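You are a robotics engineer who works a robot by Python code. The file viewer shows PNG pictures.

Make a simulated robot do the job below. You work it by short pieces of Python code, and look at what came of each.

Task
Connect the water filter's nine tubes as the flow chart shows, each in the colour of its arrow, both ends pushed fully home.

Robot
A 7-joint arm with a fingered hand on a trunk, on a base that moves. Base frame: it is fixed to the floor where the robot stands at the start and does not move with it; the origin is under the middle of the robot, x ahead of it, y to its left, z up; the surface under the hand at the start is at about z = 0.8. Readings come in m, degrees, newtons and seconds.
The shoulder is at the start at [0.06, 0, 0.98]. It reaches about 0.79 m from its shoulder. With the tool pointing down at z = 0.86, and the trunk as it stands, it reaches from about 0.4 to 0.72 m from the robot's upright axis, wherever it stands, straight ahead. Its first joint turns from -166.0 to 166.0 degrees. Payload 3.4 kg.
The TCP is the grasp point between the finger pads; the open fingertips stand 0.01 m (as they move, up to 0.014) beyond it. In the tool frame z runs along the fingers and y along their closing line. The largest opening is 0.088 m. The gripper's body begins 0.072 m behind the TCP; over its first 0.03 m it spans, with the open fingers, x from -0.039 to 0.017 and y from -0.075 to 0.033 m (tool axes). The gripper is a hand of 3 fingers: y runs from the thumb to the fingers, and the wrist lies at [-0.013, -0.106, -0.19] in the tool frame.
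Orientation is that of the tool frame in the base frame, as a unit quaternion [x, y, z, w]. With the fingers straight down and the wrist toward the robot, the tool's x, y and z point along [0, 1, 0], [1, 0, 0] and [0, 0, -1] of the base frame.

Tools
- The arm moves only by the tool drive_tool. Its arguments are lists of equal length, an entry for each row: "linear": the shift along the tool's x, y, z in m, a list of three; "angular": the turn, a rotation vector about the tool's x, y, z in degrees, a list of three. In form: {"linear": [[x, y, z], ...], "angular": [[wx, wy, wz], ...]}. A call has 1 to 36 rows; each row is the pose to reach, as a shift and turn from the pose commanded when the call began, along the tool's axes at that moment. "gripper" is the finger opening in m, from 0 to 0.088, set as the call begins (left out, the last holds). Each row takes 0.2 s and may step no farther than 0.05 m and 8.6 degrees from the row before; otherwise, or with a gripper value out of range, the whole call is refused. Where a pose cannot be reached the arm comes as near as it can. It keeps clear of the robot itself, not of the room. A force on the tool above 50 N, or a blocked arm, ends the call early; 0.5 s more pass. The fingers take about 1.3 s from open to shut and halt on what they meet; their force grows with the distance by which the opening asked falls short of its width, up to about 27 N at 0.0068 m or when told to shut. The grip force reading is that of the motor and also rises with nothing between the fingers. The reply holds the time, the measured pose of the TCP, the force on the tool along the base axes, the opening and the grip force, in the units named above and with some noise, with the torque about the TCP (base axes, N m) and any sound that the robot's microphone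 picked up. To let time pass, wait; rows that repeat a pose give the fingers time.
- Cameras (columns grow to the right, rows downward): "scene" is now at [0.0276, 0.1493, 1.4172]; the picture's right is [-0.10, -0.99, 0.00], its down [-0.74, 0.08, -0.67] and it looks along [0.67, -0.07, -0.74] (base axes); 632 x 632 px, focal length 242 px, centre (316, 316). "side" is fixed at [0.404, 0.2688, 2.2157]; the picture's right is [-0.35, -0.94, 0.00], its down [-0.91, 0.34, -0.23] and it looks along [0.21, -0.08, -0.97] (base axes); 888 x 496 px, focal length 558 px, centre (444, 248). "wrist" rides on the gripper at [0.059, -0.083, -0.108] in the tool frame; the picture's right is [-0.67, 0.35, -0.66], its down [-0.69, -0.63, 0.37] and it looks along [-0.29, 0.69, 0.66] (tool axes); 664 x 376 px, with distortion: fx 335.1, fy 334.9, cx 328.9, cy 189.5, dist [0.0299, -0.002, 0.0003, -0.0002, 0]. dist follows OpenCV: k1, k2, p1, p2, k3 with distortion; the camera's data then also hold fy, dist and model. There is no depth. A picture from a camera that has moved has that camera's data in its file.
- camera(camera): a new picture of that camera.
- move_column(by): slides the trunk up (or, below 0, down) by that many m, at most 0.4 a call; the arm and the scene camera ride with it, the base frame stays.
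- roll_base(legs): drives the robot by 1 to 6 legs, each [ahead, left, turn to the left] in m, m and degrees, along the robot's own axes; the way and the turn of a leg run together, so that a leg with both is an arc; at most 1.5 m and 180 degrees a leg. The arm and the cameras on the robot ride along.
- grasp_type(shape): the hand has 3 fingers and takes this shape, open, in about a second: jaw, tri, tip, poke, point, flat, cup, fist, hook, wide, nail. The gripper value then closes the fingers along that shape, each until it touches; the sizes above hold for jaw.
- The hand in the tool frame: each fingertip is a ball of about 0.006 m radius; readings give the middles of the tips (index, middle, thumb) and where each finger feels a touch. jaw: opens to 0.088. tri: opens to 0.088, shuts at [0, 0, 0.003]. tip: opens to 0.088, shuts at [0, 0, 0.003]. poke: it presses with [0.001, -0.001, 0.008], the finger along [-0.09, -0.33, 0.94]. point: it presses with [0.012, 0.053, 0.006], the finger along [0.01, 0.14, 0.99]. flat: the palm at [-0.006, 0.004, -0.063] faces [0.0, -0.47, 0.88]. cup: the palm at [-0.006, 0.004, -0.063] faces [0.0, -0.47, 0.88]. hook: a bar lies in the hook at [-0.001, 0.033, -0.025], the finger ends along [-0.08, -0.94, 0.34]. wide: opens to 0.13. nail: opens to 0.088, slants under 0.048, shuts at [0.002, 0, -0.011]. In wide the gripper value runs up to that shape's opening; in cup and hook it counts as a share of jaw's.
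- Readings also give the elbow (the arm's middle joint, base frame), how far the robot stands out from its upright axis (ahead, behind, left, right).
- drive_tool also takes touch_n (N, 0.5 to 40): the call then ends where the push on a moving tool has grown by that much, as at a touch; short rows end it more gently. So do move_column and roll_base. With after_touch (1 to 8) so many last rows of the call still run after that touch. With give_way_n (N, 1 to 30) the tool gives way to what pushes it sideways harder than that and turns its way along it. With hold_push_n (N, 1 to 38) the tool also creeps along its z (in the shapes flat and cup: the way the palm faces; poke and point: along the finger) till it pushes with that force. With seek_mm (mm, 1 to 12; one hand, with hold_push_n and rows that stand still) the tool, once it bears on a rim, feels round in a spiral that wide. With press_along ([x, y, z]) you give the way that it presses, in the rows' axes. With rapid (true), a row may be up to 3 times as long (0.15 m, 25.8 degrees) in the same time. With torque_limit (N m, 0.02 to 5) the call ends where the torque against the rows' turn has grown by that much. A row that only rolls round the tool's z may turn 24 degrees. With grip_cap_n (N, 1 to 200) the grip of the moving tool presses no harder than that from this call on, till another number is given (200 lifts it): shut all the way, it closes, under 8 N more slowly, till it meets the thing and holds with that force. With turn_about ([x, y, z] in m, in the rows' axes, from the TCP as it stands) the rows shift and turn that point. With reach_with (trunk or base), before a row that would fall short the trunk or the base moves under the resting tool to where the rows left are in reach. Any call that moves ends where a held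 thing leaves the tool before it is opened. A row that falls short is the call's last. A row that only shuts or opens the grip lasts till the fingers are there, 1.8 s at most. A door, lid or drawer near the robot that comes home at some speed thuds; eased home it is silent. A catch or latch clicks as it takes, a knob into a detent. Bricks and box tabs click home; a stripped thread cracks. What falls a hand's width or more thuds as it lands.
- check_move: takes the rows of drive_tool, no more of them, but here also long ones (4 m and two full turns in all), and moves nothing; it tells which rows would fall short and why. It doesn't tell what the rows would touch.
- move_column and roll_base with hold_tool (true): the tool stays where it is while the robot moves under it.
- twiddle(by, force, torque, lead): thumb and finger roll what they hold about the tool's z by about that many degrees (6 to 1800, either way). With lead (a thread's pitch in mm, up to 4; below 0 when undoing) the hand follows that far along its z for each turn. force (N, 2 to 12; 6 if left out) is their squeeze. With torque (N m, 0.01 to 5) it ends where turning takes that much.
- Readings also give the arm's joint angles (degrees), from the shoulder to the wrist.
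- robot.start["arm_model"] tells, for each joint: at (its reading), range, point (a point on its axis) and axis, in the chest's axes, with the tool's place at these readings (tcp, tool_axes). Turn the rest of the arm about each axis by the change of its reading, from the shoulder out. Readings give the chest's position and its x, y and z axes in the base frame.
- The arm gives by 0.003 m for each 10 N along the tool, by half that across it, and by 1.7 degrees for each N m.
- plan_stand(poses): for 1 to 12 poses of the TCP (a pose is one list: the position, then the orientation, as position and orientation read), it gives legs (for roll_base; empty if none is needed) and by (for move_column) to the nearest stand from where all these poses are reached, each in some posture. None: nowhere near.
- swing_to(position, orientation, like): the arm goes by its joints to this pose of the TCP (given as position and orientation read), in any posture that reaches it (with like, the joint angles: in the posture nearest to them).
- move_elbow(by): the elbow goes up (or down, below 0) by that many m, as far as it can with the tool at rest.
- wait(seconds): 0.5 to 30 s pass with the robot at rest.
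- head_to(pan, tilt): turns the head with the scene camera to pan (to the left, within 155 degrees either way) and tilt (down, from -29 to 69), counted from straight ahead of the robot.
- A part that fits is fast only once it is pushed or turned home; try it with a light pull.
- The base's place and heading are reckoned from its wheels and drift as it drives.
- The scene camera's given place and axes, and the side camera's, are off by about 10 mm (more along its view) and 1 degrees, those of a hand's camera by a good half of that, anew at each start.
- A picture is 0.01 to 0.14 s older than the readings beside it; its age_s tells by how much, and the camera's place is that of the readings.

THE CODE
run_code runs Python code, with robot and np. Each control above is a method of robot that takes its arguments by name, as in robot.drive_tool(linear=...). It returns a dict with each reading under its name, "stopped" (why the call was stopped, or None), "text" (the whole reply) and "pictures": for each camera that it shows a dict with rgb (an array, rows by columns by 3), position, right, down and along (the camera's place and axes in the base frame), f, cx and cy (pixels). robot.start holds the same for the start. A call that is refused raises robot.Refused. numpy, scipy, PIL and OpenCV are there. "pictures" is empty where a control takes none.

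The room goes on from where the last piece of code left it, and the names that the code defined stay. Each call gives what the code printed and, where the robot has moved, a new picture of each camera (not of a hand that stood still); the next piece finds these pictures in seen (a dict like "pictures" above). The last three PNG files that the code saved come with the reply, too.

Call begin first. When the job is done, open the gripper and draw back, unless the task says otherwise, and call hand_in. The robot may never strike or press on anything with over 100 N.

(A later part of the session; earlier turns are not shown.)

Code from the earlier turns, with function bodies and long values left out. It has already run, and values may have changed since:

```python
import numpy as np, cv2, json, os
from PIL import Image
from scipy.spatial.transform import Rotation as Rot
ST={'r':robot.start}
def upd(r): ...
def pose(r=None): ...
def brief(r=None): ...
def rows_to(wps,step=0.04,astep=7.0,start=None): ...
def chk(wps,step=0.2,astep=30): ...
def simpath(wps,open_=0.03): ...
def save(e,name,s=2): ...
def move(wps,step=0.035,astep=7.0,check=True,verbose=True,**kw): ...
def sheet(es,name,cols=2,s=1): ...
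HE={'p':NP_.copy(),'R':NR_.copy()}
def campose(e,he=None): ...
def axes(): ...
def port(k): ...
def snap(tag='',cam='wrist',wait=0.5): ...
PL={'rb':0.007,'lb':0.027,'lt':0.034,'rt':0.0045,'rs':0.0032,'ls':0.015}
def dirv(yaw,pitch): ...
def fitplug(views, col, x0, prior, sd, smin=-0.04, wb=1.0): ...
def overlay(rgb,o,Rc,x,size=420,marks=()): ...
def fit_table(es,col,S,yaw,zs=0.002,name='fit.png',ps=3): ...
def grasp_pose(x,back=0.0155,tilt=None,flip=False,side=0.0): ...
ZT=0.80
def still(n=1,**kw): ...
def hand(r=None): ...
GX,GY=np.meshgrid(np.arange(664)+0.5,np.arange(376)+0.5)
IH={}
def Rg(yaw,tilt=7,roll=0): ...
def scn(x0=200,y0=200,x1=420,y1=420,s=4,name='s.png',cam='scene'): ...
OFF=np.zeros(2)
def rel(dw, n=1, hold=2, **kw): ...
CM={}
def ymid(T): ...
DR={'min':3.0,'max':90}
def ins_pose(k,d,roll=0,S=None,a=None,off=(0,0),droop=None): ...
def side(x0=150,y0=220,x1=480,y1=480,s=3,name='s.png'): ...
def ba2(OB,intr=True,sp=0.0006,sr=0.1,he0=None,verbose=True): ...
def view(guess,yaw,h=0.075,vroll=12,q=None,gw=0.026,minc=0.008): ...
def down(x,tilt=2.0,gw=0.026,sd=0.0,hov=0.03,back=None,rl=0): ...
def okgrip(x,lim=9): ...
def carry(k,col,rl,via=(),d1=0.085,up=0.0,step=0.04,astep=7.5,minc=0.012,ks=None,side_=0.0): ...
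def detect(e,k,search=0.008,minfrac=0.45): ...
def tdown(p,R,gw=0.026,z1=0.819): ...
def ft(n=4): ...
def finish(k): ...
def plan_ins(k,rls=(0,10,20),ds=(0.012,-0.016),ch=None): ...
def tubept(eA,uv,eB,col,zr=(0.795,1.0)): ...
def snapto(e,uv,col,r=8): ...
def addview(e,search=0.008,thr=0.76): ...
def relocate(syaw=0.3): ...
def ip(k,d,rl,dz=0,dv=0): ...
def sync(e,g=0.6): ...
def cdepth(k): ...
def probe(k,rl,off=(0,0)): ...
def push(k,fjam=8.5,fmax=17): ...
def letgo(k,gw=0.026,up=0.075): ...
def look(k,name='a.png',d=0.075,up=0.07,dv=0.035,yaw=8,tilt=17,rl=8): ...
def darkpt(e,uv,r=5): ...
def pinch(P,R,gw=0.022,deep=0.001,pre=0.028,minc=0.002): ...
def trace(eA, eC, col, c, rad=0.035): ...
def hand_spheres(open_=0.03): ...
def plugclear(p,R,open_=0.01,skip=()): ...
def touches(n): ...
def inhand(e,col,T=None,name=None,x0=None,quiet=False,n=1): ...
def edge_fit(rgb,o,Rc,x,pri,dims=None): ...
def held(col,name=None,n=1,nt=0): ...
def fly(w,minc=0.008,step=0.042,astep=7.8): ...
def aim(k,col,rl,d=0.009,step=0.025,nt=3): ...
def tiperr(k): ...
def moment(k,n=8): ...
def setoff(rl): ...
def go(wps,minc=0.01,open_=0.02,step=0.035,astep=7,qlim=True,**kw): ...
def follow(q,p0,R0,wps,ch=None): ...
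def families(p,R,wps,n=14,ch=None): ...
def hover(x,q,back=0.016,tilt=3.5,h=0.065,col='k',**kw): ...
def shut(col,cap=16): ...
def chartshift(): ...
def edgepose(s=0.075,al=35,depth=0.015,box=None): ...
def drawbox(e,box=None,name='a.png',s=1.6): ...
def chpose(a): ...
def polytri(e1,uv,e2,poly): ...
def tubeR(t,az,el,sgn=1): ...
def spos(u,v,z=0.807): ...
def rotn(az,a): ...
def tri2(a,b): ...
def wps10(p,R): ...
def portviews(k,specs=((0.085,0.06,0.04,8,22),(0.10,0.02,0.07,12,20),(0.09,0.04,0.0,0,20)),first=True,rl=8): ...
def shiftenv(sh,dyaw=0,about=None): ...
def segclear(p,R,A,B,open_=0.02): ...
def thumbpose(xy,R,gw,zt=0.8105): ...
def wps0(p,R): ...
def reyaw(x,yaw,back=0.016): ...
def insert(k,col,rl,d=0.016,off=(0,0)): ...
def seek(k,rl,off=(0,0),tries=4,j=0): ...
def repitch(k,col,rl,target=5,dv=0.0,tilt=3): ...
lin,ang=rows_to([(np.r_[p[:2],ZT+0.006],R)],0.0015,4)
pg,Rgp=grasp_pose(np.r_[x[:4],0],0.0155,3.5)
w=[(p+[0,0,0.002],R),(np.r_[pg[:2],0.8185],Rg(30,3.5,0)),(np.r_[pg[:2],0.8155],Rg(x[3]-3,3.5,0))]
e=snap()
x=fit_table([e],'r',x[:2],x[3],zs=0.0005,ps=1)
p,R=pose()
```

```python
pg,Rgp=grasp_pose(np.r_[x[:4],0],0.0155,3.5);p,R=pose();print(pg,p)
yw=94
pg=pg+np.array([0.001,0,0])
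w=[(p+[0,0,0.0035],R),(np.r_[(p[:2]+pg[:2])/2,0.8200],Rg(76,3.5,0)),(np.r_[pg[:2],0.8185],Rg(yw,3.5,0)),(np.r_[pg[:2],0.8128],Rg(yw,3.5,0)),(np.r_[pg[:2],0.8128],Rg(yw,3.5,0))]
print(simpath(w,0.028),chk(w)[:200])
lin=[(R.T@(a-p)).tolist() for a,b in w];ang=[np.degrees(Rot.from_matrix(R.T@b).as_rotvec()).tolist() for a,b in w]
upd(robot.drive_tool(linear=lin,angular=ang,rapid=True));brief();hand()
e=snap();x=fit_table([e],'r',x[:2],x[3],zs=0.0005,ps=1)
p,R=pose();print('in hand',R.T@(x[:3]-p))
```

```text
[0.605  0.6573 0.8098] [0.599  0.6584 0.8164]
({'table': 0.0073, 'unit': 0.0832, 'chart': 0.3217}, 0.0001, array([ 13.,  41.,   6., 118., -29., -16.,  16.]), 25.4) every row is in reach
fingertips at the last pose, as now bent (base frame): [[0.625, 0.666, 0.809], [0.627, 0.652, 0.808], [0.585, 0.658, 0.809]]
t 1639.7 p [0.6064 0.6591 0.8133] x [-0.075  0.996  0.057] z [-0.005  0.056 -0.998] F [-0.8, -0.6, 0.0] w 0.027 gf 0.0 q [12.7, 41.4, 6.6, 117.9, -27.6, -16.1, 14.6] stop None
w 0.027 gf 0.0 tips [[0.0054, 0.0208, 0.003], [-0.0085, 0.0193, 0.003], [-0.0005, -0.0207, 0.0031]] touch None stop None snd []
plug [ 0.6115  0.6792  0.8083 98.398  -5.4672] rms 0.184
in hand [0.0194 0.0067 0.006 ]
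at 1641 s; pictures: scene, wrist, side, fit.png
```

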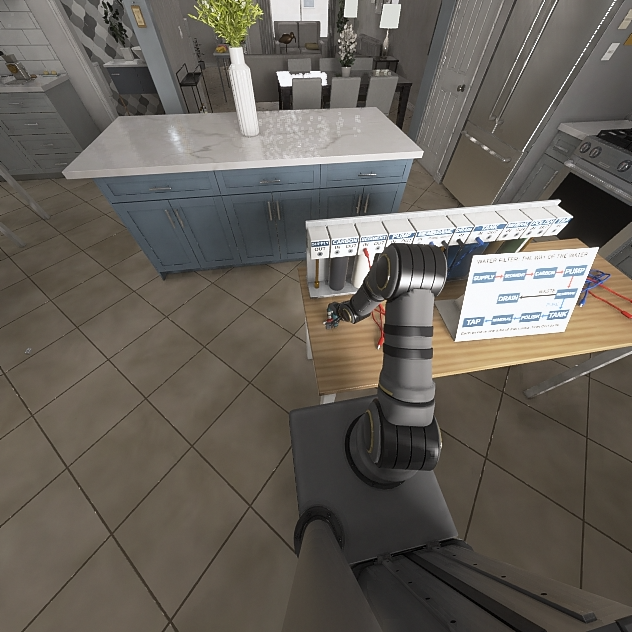

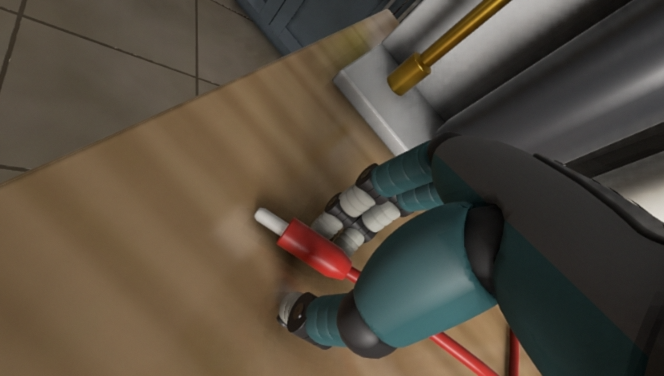

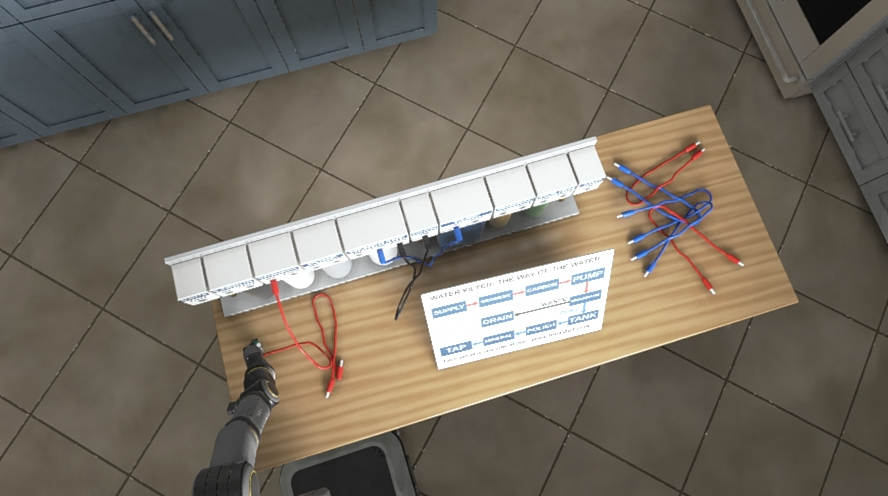

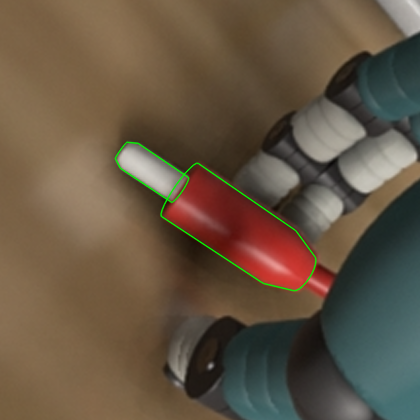

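```python
p,R=pose()
R2=Rg(97,3.5,0);p2=p+R[:,0]*0.0048+R[:,1]*0.002
move((p2,R2),verbose=False,check=False)
lin,ang=rows_to([(np.r_[p2[:2],ZT+0.004],R2)],0.0015,4);upd(robot.drive_tool(linear=lin,angular=ang,touch_n=2.5));brief();hand()
rel([0,0,0.0005],1,0)
e=snap();x=fit_table([e],'r',x[:2],x[3],zs=0.0005,ps=1)
p,R=pose();print('in hand',R.T@(x[:3]-p),R.T@dirv(x[3],x[4]))
print(IH['S'],IH['a'],DR,OFF)
```

```text
t 1643.0 p [0.6078 0.6647 0.8099] x [-0.12   0.991  0.063] z [-0.002  0.064 -0.998] F [0.9, 0.1, 0.4] w 0.0274 gf 0.1 q [15.5, 42.6, 9.4, 116.9, -31.6, -15.9, 14.7] stop stopped in row 5: the force on the tool changed by as much as was asked; the commanded pose now lies on the row's line, as far along as the tool got
w 0.0274 gf 0.1 tips [[0.0054, 0.0208, 0.003], [-0.0085, 0.0193, 0.003], [-0.0005, -0.0207, 0.0031]] touch [None, [-0.0131, 0.018, 0.0099], None] stop stopped in row 5: the force on the tool changed by as much as was asked; the commanded pose now lies on the row's line, as far along as the tool got snd []
plug [ 0.6122  0.6783  0.808  98.3276 -4.8134] rms 0.214
in hand [0.0132 0.0063 0.0031] [ 0.9888 -0.0252  0.147 ]
[ 0.0194 -0.0023  0.0044] [ 0.998  -0.0562  0.0272] {'min': -3, 'max': 90} [-0.0005  0.002 ]
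at 1644 s; pictures: scene, wrist, side, fit.png
```

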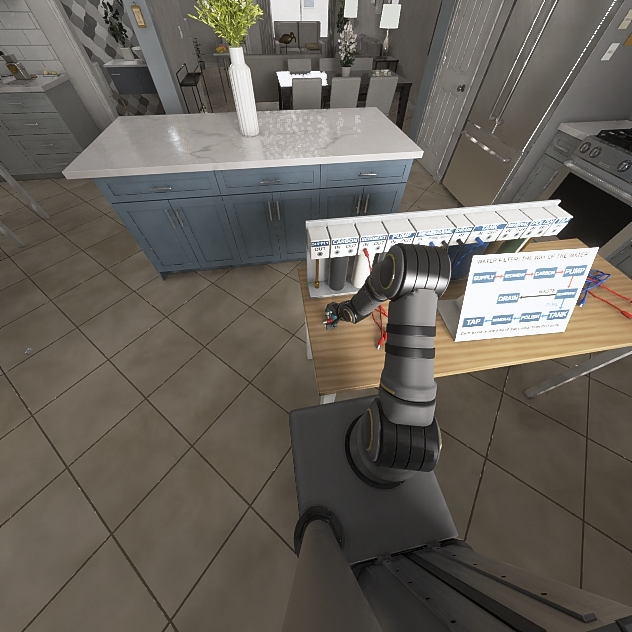

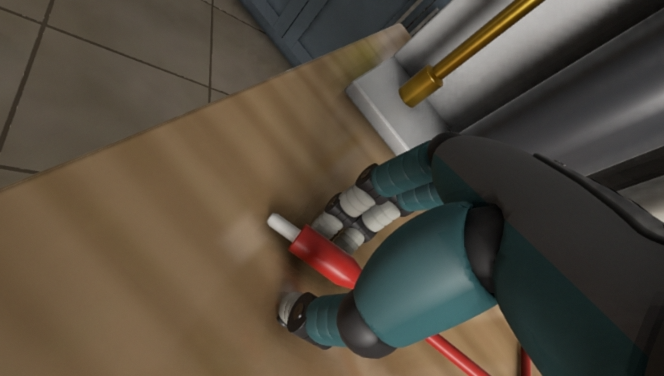

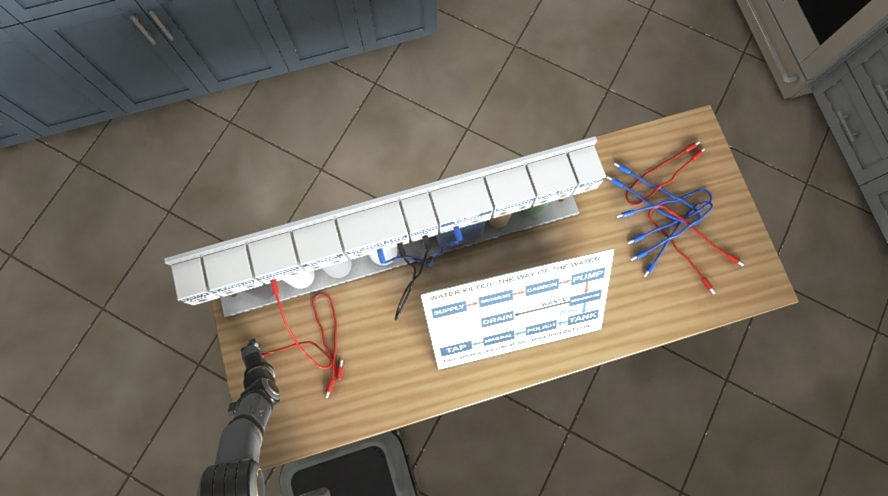

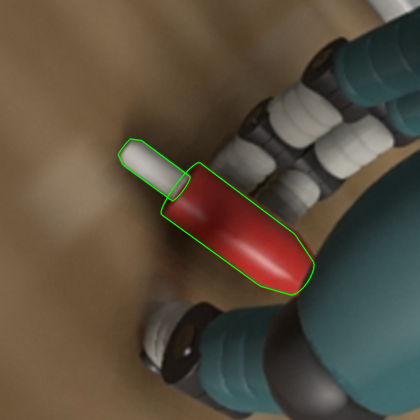

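```python
p,R=pose()
rel(R[:,1]*0.0045-R[:,0]*0.0015+np.array([0,0,0.0003]),1,1)
IH['S']=np.array([0.015,-0.001,0.003]);IH['a']=np.array([0.996,0,0.09]);setoff(12)
p,R=pose()
w=[(p+[0,0,0.03],R),(np.array([0.60,0.67,0.90]),Rg(50,5,0)),ip(0,0.07,12,-0.04),ip(0,0.02,12)]
print(simpath(w,0.01));print(chk(w)[:300])
qs,em=follow(np.array(ST['r']['joint angles']),p,R,w);print(qs.round(0)[::2],em)
print(port(0))
```

```text
({'table': 0.0202, 'unit': 0.038, 'chart': 0.3223}, 0.0001, array([-46.,  62., -75.,  67.,  35.,  78.,  80.]), 22.9)
every row is in reach
fingertips at the last pose, as now bent (base frame): [[0.694, 0.663, 1.018], [0.68, 0.665, 1.017], [0.691, 0.703, 1.026]]
[[ 16.  43.  10. 116. -32. -15.  15.]
 [ 20.  38.  14. 118. -35. -11.  17.]
 [  7.  33.   3. 121. -20. -12.  18.]
 [ -7.  30.  -9. 123.  -5. -11.  18.]
 [-24.  30. -23. 124.   9.  -7.  18.]
 [-43.  32. -40. 124.  22.  -2.  21.]
 [-58.  38. -55. 123.  29.   6.  29.]
 [-65.  44. -63. 118.  33.  18.  38.]
 [-67.  50. -69. 113.  34.  30.  47.]
 [-67.  54. -72. 106.  34.  41.  57.]
 [-65.  56. -75.  99.  34.  52.  65.]
 [-61.  58. -76.  92.  34.  62.  74.]
 [-55.  60. -76.  82.  34.  71.  78.]
 [-46.  62. -74.  67.  34.  78.  80.]] 4.5334993001807365e-05
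[0.7389 0.6809 1.0219]
at 1646 s; pictures: scene, wrist, side
```

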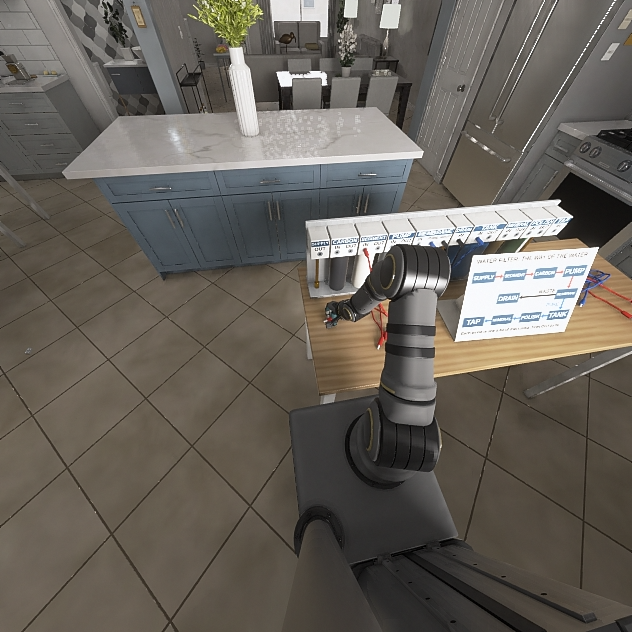

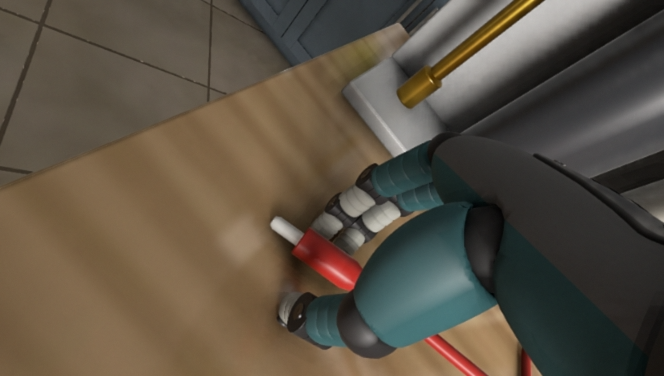

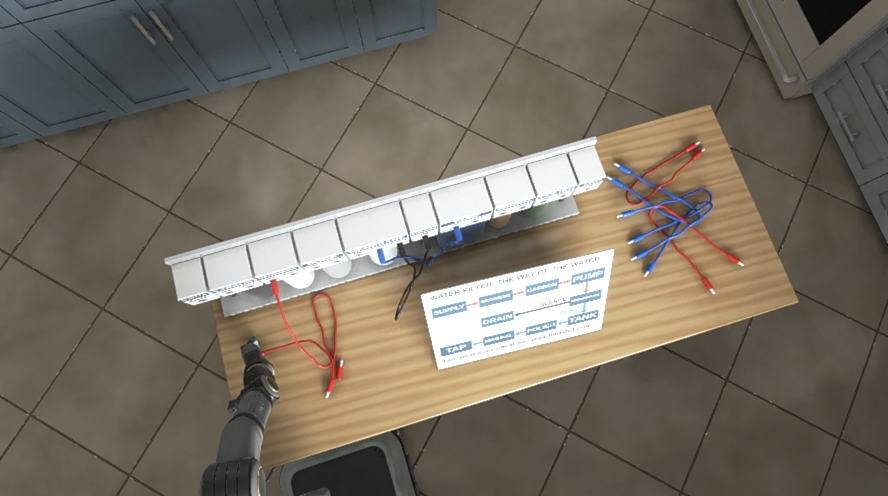

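```python
xi=shut('r');hand()
if okgrip(xi):
    p,R=pose();setoff(12)
    fly([(p+[0,0,0.03],R),(np.array([0.60,0.67,0.90]),Rg(50,5,0)),ip(0,0.07,12,-0.04),ip(0,0.02,12)])
    xi,e=held('r','ih.png',1,1);CM['c']=e['tp']
    if xi is not None:
        r_=insert(0,'r',12,d=0.016,off=(0,0));print(r_)
```

```text
ih tip [26.  -2.9 10.6] yaw -4.1 pitch 25.0 z0 -1.6 Sx 12.4 ty 1.8 y0 -0.9 zt 2.0 res 0.42 w 0.92
w 0.0053 gf 11.6 tips [[0.0058, 0.0079, 0.0037], [-0.0091, 0.0079, 0.0029], [0.0006, -0.0108, 0.0018]] touch [[0.0051, 0.0057, 0.0045], [-0.0098, 0.0055, 0.001], [0.0002, -0.0083, 0.0006]] stop None snd []
GRIP DOUBTFUL
at 1649 s; pictures: scene, wrist, side, ih.png
```

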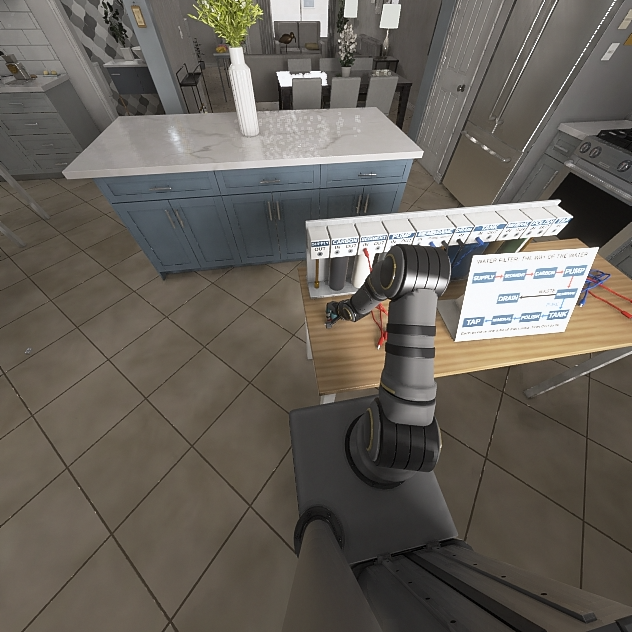

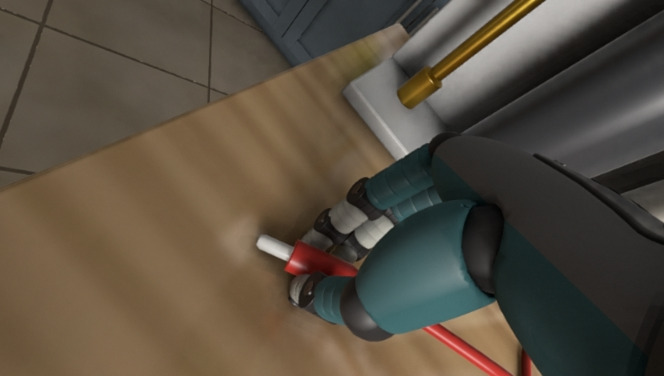

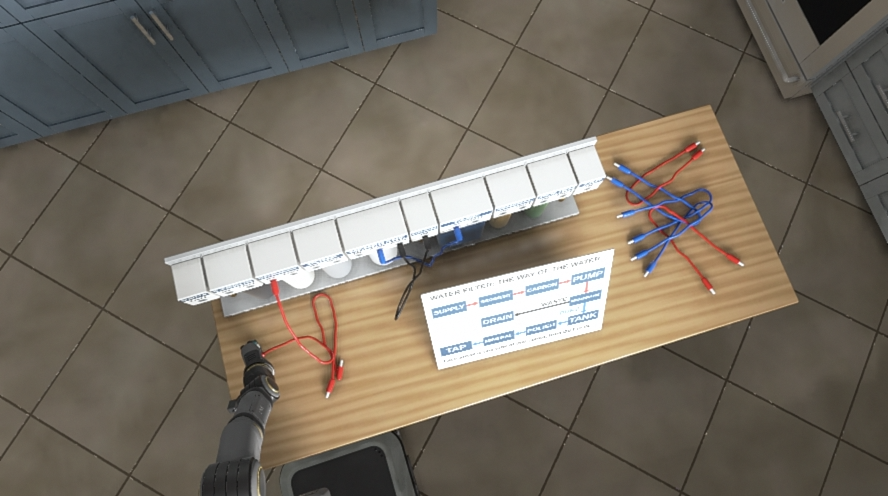

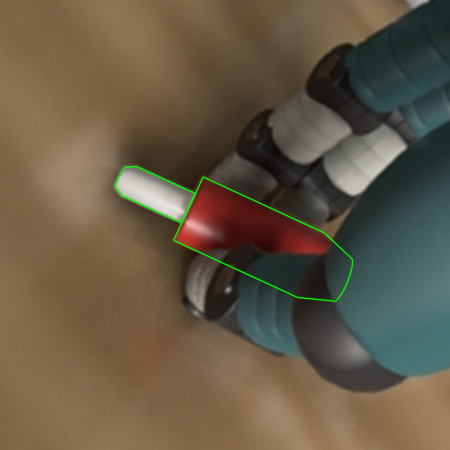

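```python
p,R=pose();setoff(12)
w=[(p+[0,0,0.03],R),(np.array([0.60,0.67,0.90]),Rg(50,10,0)),ip(0,0.07,12,-0.04),ip(0,0.022,12)]
print(chk(w+[ins_pose(0,-0.021,12)])[:300])
fly(w)
xi,e=held('r','ih.png',1,1);CM['c']=e['tp'];brief();hand()
```

```text
every row is in reach
fingertips at the last pose, as now bent (base frame): [[0.739, 0.672, 1.018], [0.725, 0.675, 1.013], [0.735, 0.691, 1.022]]
({'table': 0.0204, 'unit': 0.0381, 'chart': 0.3226}, 0.0001, array([-62.,  64., -84.,  88.,  43.,  59.,  88.]), 21.0)
finger off [[0.0045, 0.008, -0.0195], None, [0.0019, -0.005, -0.0176]]
  ih tip [28.8 -1.3  9.4] yaw -0.5 pitch 20.5 z0 -1.4 Sx 14.7 ty 0.0 y0 -1.2 zt 3.0 res 0.19 w 0.24
t 1655.9 p [0.688 0.685 1.023] x [ 0.898 -0.197  0.394] z [ 0.425  0.15  -0.893] F [0.5, 0.4, -0.8] w 0.0002 gf 15.9 q [-61.9, 62.1, -82.3, 87.3, 40.3, 58.9, 89.9] stop None
w 0.0002 gf 15.9 tips [[0.0066, 0.0011, 0.0027], [-0.0095, 0.0034, 0.0021], [-0.0004, 0.0003, 0.0003]] touch [[0.0045, 0.008, -0.0195], None, [0.0019, -0.005, -0.0176]] stop None snd []
at 1657 s; pictures: scene, wrist, side, ih.png
```

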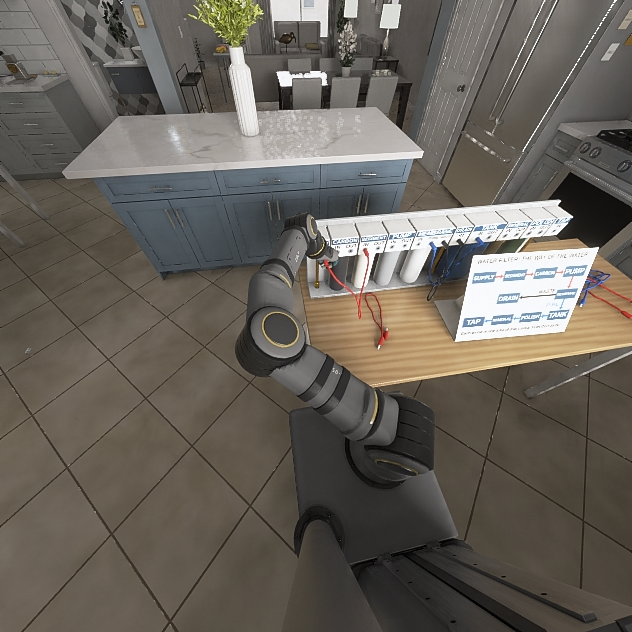

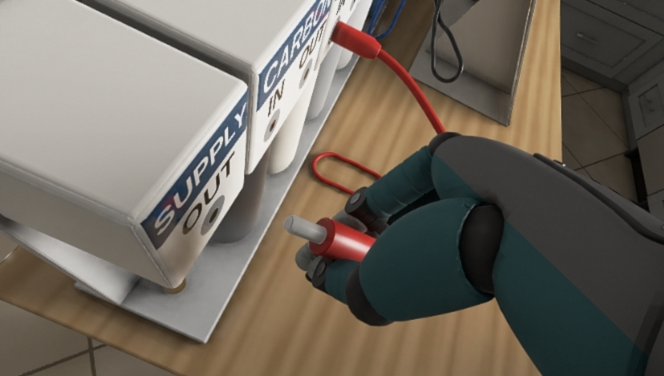

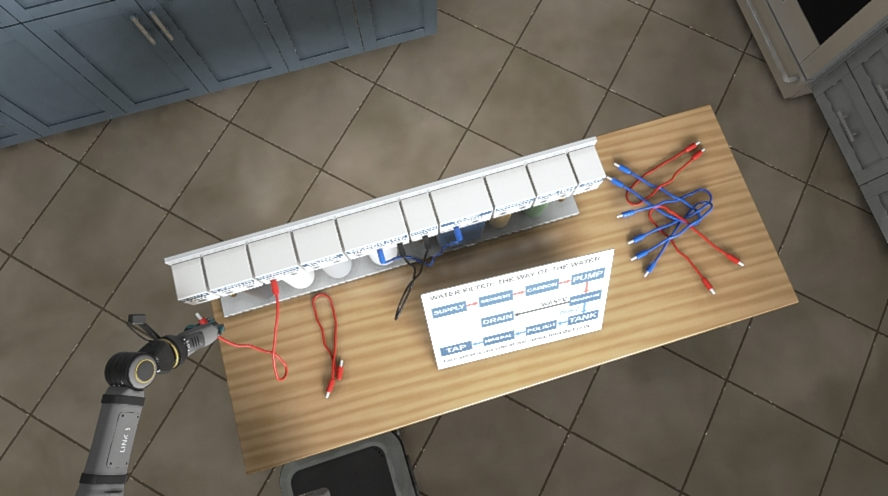

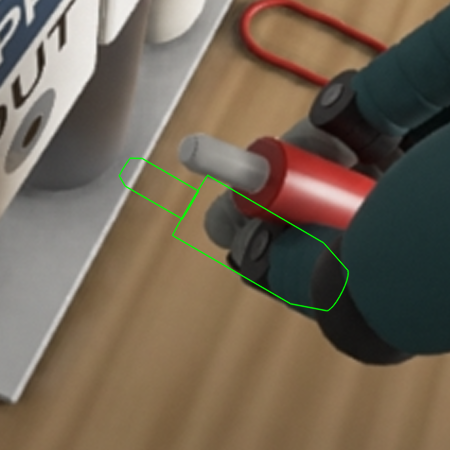

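```python
o,Rc=HE['p'],HE['R'];rgb=e['pic']['rgb']
T=e['r']['touch'];mid=(np.array(T[0])+np.array(T[2]))/2;print(mid)
mask=GX<372
outs=[]
for pit in(-10,5,20):
  for yw in (-15,0):
    a=dirv(yw,pit);x0=np.r_[mid+a*0.014,yw,pit]
    xr,rms=fitplug([(rgb,o,Rc,mask)],'r',x0,x0,np.array([0.02,0.002,0.02,20,30]))
    pri=lambda x:[*(np.cross(mid-x[:3],dirv(*x[3:]))/0.0005)]
    xx,ob,r=edge_fit(rgb,o,Rc,xr,pri)
    print(xr.round(4),round(rms,3),'->',xx.round(4),np.sqrt(np.mean(r**2)).round(2),ob[2].mean().round(2));outs.append(overlay(rgb,o,Rc,xx,330))
sheet(outs,'a.png',3)
```

```text
[ 0.0032  0.0015 -0.0186]
[  0.0167  -0.0037  -0.0198 -34.2371 -10.2847] 0.389 -> [  0.0165  -0.0047  -0.0212 -30.192   -9.2236] 0.59 0.86
[  0.0159  -0.0027  -0.019  -27.3916   1.0412] 0.386 -> [  0.0169  -0.0049  -0.0211 -26.6341  -2.829 ] 0.26 0.84
[  0.0167  -0.0036  -0.0198 -34.1957 -10.2125] 0.388 -> [  0.0165  -0.0047  -0.0212 -30.193   -9.2191] 0.59 0.86
[  0.0162  -0.0028  -0.0189 -33.756   -9.2971] 0.391 -> [  0.0165  -0.0047  -0.0212 -30.1964  -9.2257] 0.59 0.86
[  0.0167  -0.0036  -0.0197 -34.1472 -10.1179] 0.389 -> [  0.0165  -0.0047  -0.0212 -30.193   -9.2198] 0.59 0.86
[  0.016   -0.0025  -0.0186 -31.6467  -5.974 ] 0.391 -> [  0.0169  -0.0049  -0.0211 -26.6292  -2.8343] 0.26 0.84
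at 1657 s; pictures: a.png
```

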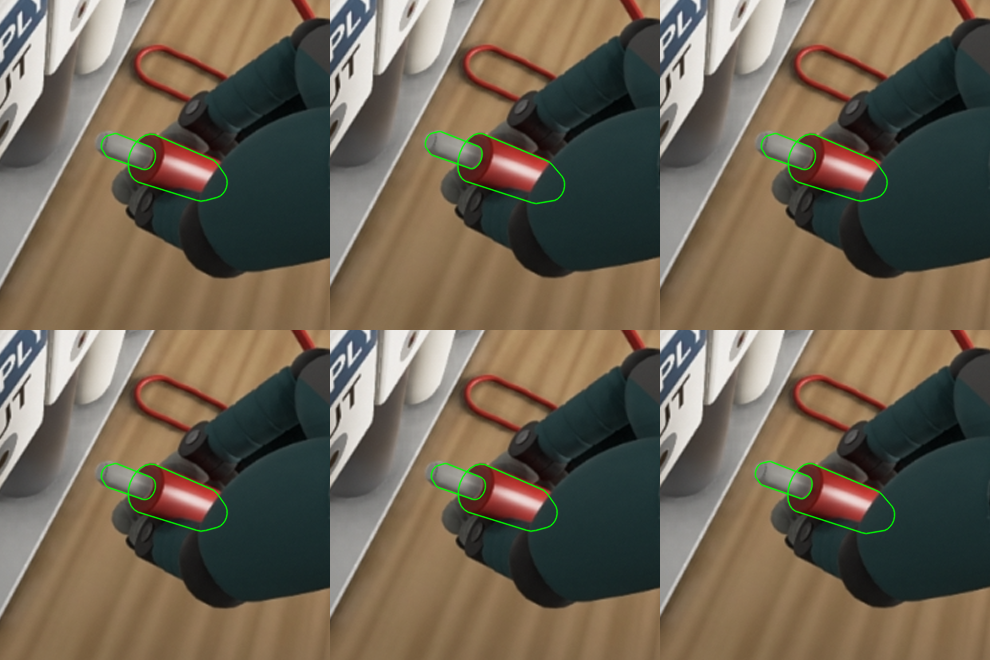

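```python
p,R=pose();N,V,Z=axes()
w=[(p-N*0.05-Z*0.04,R),(np.array([0.60,0.67,0.90]),Rg(50,5,0)),(np.array([0.606,0.664,0.84]),Rg(90,0,0)),(np.array([0.606,0.664,0.8135]),Rg(90,0,0))]
print(chk(w)[:200]);fly(w,step=0.03,astep=6)
e=snap();brief();hand();save(e,'a.png',2)
```

```text
every row is in reach
fingertips at the last pose, as now bent (base frame): [[0.609, 0.667, 0.809], [0.613, 0.653, 0.809], [0.609, 0.66, 0.812]]
({'table': 0.0085, 'unit': 0.0556, 'chart': 0.3475}, 0.0001, array([  2.,  40.,  -1., 120., -11., -17.,   7.]), 22.8)
t 1666.7 p [0.6091 0.6622 0.81  ] x [0. 1. 0.] z [ 0.003  0.    -1.   ] F [1.1, 0.3, 1.4] w 0.0002 gf 15.8 q [1.1, 41.3, -1.5, 118.3, -12.1, -17.1, 8.6] stop None
w 0.0002 gf 15.8 tips [[0.0051, -0.0048, 0.0019], [-0.0095, 0.0034, 0.002], [-0.0024, 0.0024, 0.0002]] touch [[0.0053, 0.0051, -0.0317], None, [0.0019, -0.0072, -0.0322]] stop None snd []
at 1667 s; pictures: scene, wrist, side, a.png
```

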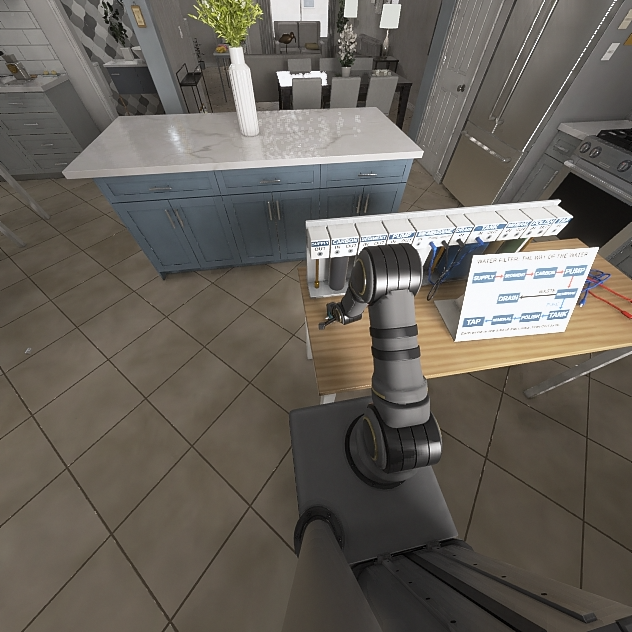

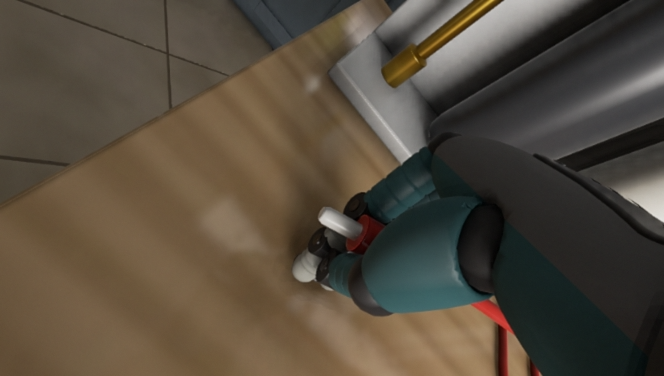

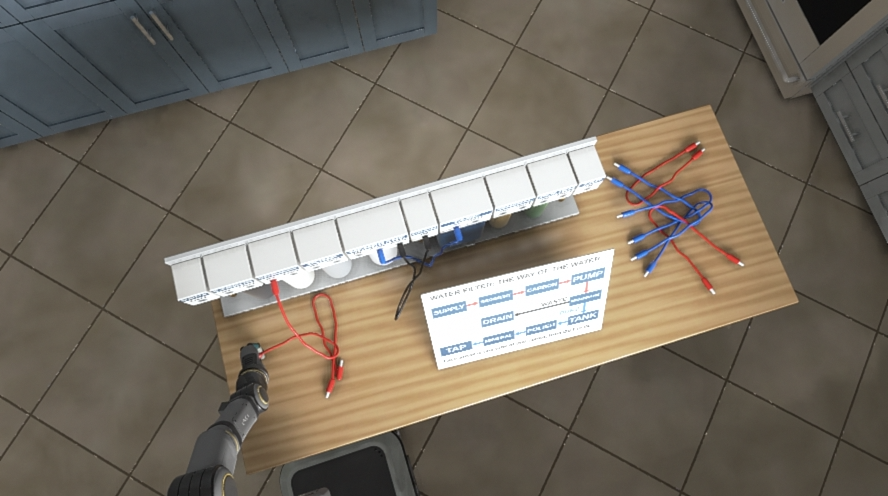

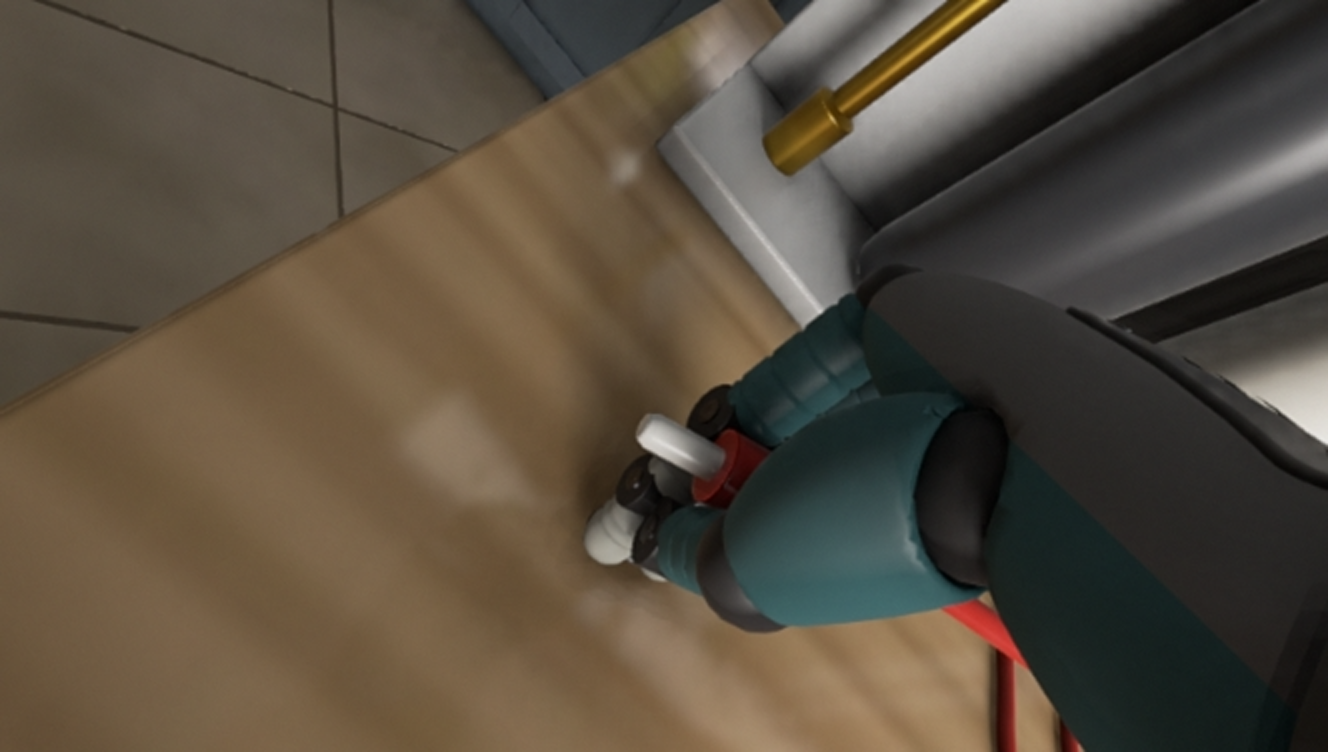

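```python
rel([0,0,0.0015],1,1)
still(4,gripper=0.022);e=snap();brief();hand();save(e,'a.png',2)
```

```text
t 1669.9 p [0.6087 0.6644 0.8106] x [0. 1. 0.] z [ 0.003  0.    -1.   ] F [0.1, -0.7, -0.8] w 0.0211 gf 0.0 q [1.0, 41.0, -1.5, 118.5, -12.0, -17.0, 8.6] stop None
w 0.0211 gf 0.0 tips [[0.0055, 0.0164, 0.0021], [-0.0089, 0.0171, 0.0034], [0.0006, -0.0182, 0.003]] touch None stop None snd []
at 1670 s; pictures: scene, wrist, side, a.png
```

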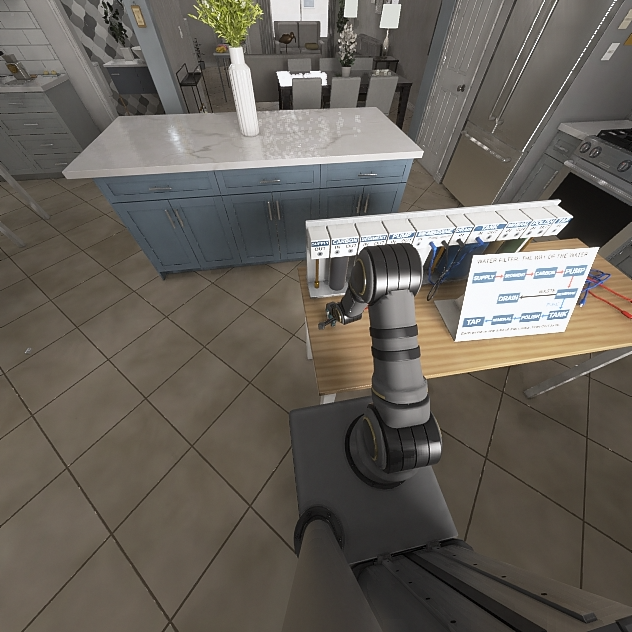

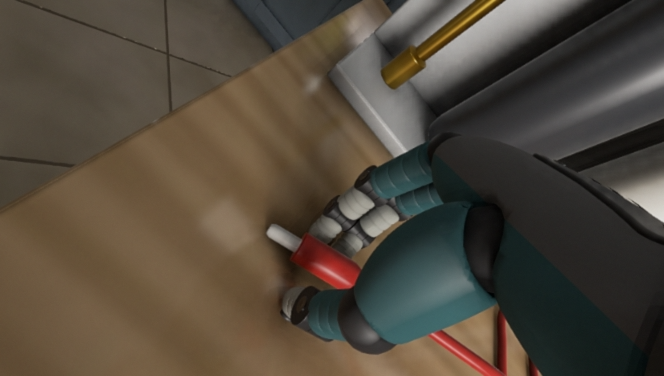

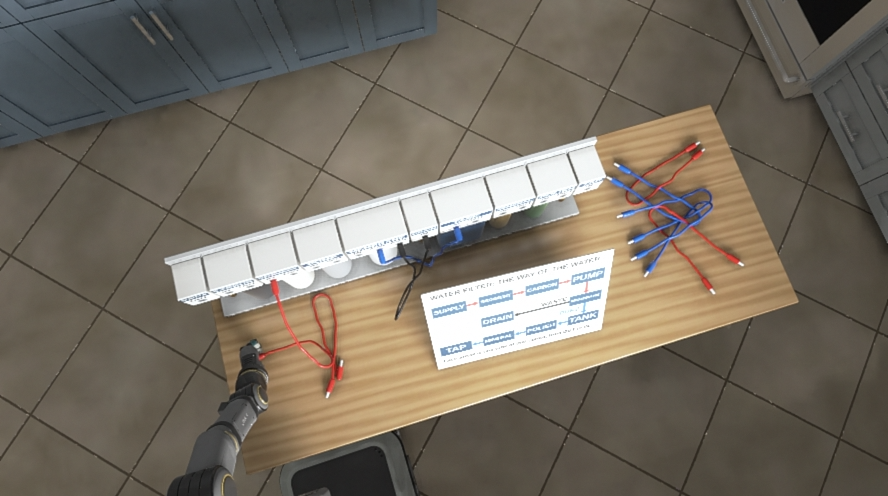

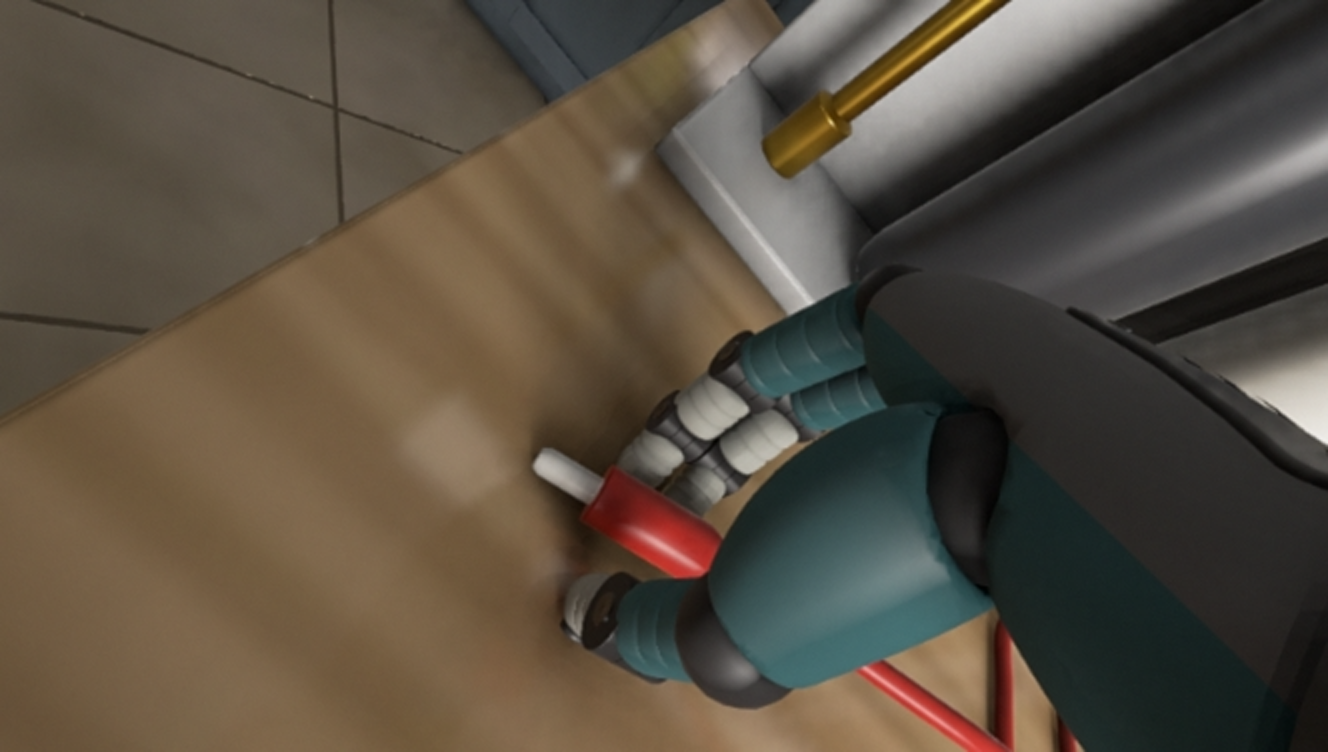

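```python
def fit_rest(e,col,S,yaw,pits=(0,-10,-20),name='fit.png',mask=None):
    o,Rc=campose(e);rgb=e['pic']['rgb'];best=None
    def low(x):
        a=dirv(x[3],x[4]);c=np.hypot(a[0],a[1])
        return min(x[2]-PL['rb']*c,x[2]+a[2]*(PL['ls']-0.0007)-PL['rs']*c,x[2]-a[2]*PL['lb']-PL['rb']*c)
    for pt in pits:
        x0=np.r_[S[0],S[1],ZT+0.0075,yaw,pt]
        v=(rgb,o,Rc) if mask is None else (rgb,o,Rc,mask)
        xr,rms=fitplug([v],col,x0,x0,np.array([0.03,0.03,0.0008,60,8]))
        pri=lambda x:[(low(x)-ZT)/0.0003]
        x,ob,r=edge_fit(rgb,o,Rc,xr,pri);c=np.sum(np.log1p((r/0.3)**2))+np.sum(1-ob[2])
        print(' ',xr.round(4),'->',x.round(4),'res %.2f w %.2f c %.1f low %.1f'%(np.sqrt(np.mean(r**2)),ob[2].mean(),c,1000*(low(x)-ZT)))
        if best is None or c<best[0]: best=(c,x)
    x=best[1]
    if name: Image.fromarray(overlay(rgb,o,Rc,x,450)).save(name)
    p,R=e['tp'];a=R.T@dirv(x[3],x[4]);print('in hand S',(1000*R.T@(x[:3]-p)).round(1),'yaw %.1f pitch %.1f'%(np.degrees(np.arctan2(a[1],a[0])),np.degrees(np.arcsin(a[2]))))
    return x
x=fit_rest(e,'r',[0.612,0.678],95,mask=GX<352);print(dirv(0,10))
```

```text
[  0.6115   0.6758   0.8073  94.2448 -12.3299] -> [  0.612    0.6755   0.8068  92.1427 -15.886 ] res 0.14 w 0.83 c 14.0 low -0.1
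  [  0.6115   0.6758   0.8073  93.7841 -13.0387] -> [  0.612    0.6755   0.8068  92.1423 -15.886 ] res 0.14 w 0.83 c 14.0 low -0.1
  [  0.6115   0.6758   0.8072  93.4202 -13.5945] -> [  0.612    0.6755   0.8068  92.1421 -15.8859] res 0.14 w 0.83 c 14.0 low -0.1
in hand S [11.6  3.7  4. ] yaw -2.2 pitch 15.9
[0.9848 0.     0.1736]
at 1670 s; pictures: fit.png
```

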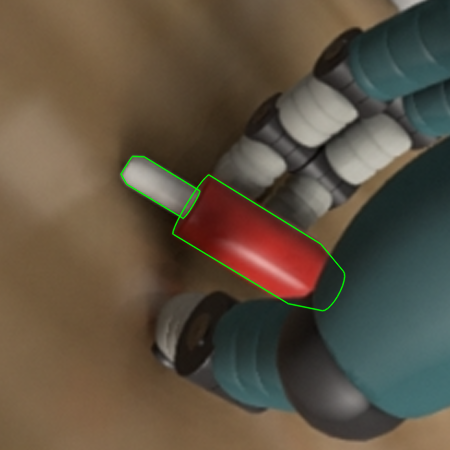

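```python
p,R=pose()
R2=Rg(x[3],-12,0);c=x[:3]-dirv(x[3],x[4])*0.015
p2=c-R2@np.array([0,0.0037,0.0036]);print(p2,chk([(p2,R2)])[:100],simpath([(p2,R2)],0.022))
move([(p2,R2)],step=0.002,astep=4);hand()
e=snap();x=fit_rest(e,'r',x[:2],x[3],pits=(-15,),mask=GX<352)
```

```text
[0.6088 0.6617 0.8145] every row is in reach
fingertips at the last pose, as now bent (base frame): [[0.626, 0.664, 0.813], ({'table': 0.0066, 'unit': 0.085, 'chart': 0.3585}, 0.0, array([-22.,  42., -19., 119.,   4., -16.,  -1.]), 27.7)
t 1671.3 p [0.6085 0.6596 0.8145] x [-0.035  0.978 -0.207] z [ 0.008 -0.207 -0.978] F [-0.4, 0.3, -0.1] w 0.0211 gf 0.1 q [-20.9, 42.1, -18.9, 119.3, 3.3, -16.4, -0.8] stop None
w 0.0211 gf 0.1 tips [[0.0055, 0.0164, 0.0021], [-0.0089, 0.0171, 0.0034], [0.0006, -0.0182, 0.003]] touch None stop None snd []
  [  0.6118   0.6751   0.8067  93.8311 -12.2262] -> [  0.6116   0.6753   0.8071  90.7386 -16.1442] res 0.36 w 0.85 c 25.9 low 0.1
in hand S [17.7  3.7  4.2] yaw 1.1 pitch 4.1
at 1672 s; pictures: scene, wrist, side, fit.png
```

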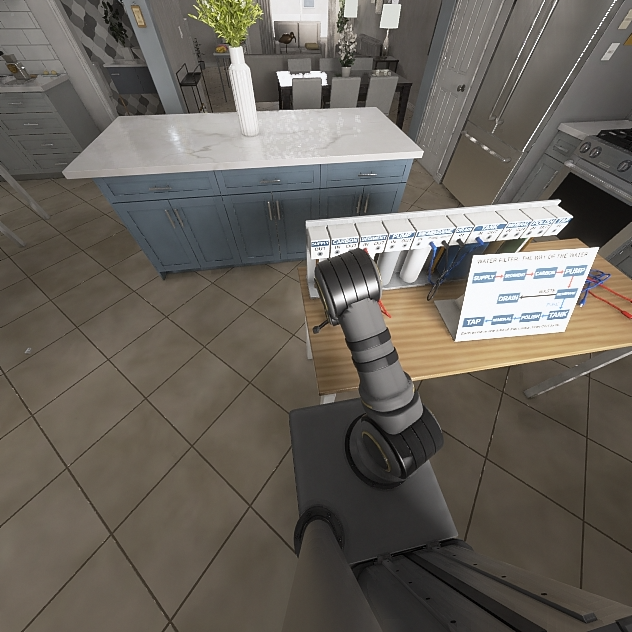

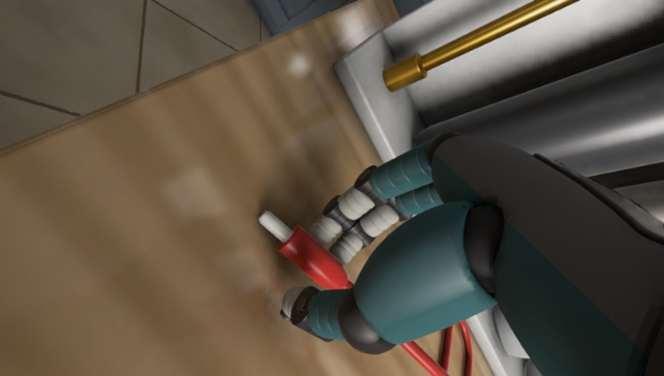

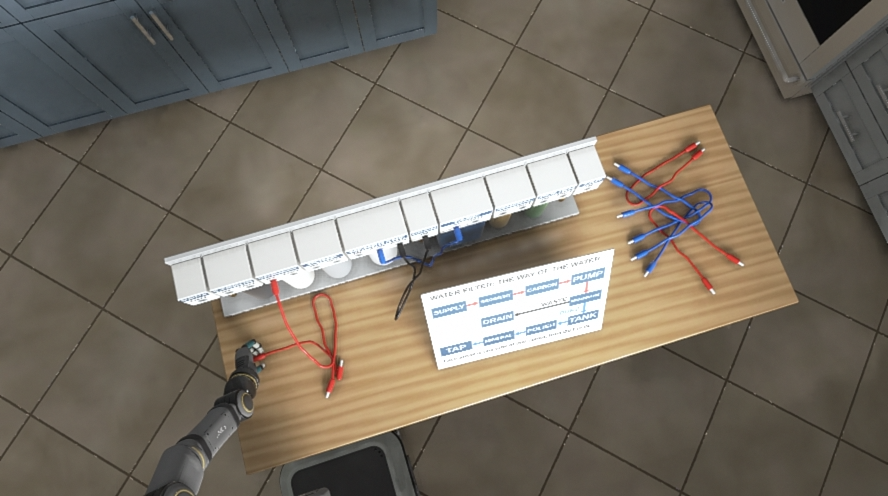

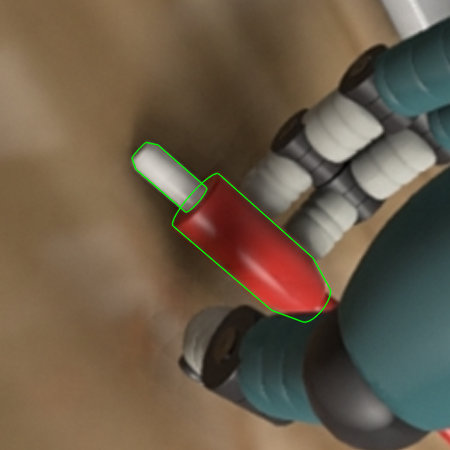

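```python
p,R=pose();rel(R[:,0]*0.0025-R[:,2]*0.0006,1,1)
upd(robot.drive_tool(linear=[[0,0.0015,0],[0,0.003,0],[0,0.004,0],[0,0.004,0],[0,0.004,0]],angular=[[0,0,0]]*5,gripper=0.0,grip_cap_n=16))
IH.clear();IH['x']=np.array([0.016,-0.001,0.004,0,3]);xi,e=held('r','ih.png',1,2);hand();print(okgrip(xi))
```

```text
ih tip [29.9  2.8  8.5] yaw 4.9 pitch 5.2 z0 5.8 Sx 15.0 ty 5.0 y0 0.3 zt 3.6 res 0.26 w 0.86
w 0.0086 gf 16.1 tips [[0.0052, 0.0111, 0.0026], [-0.0086, 0.0099, 0.0035], [0.0001, -0.0104, 0.0022]] touch [[0.0041, 0.0071, 0.0044], [-0.0094, 0.0058, 0.004], [-0.0008, -0.0059, 0.0029]] stop None snd []
True
at 1675 s; pictures: scene, wrist, side, ih.png
```

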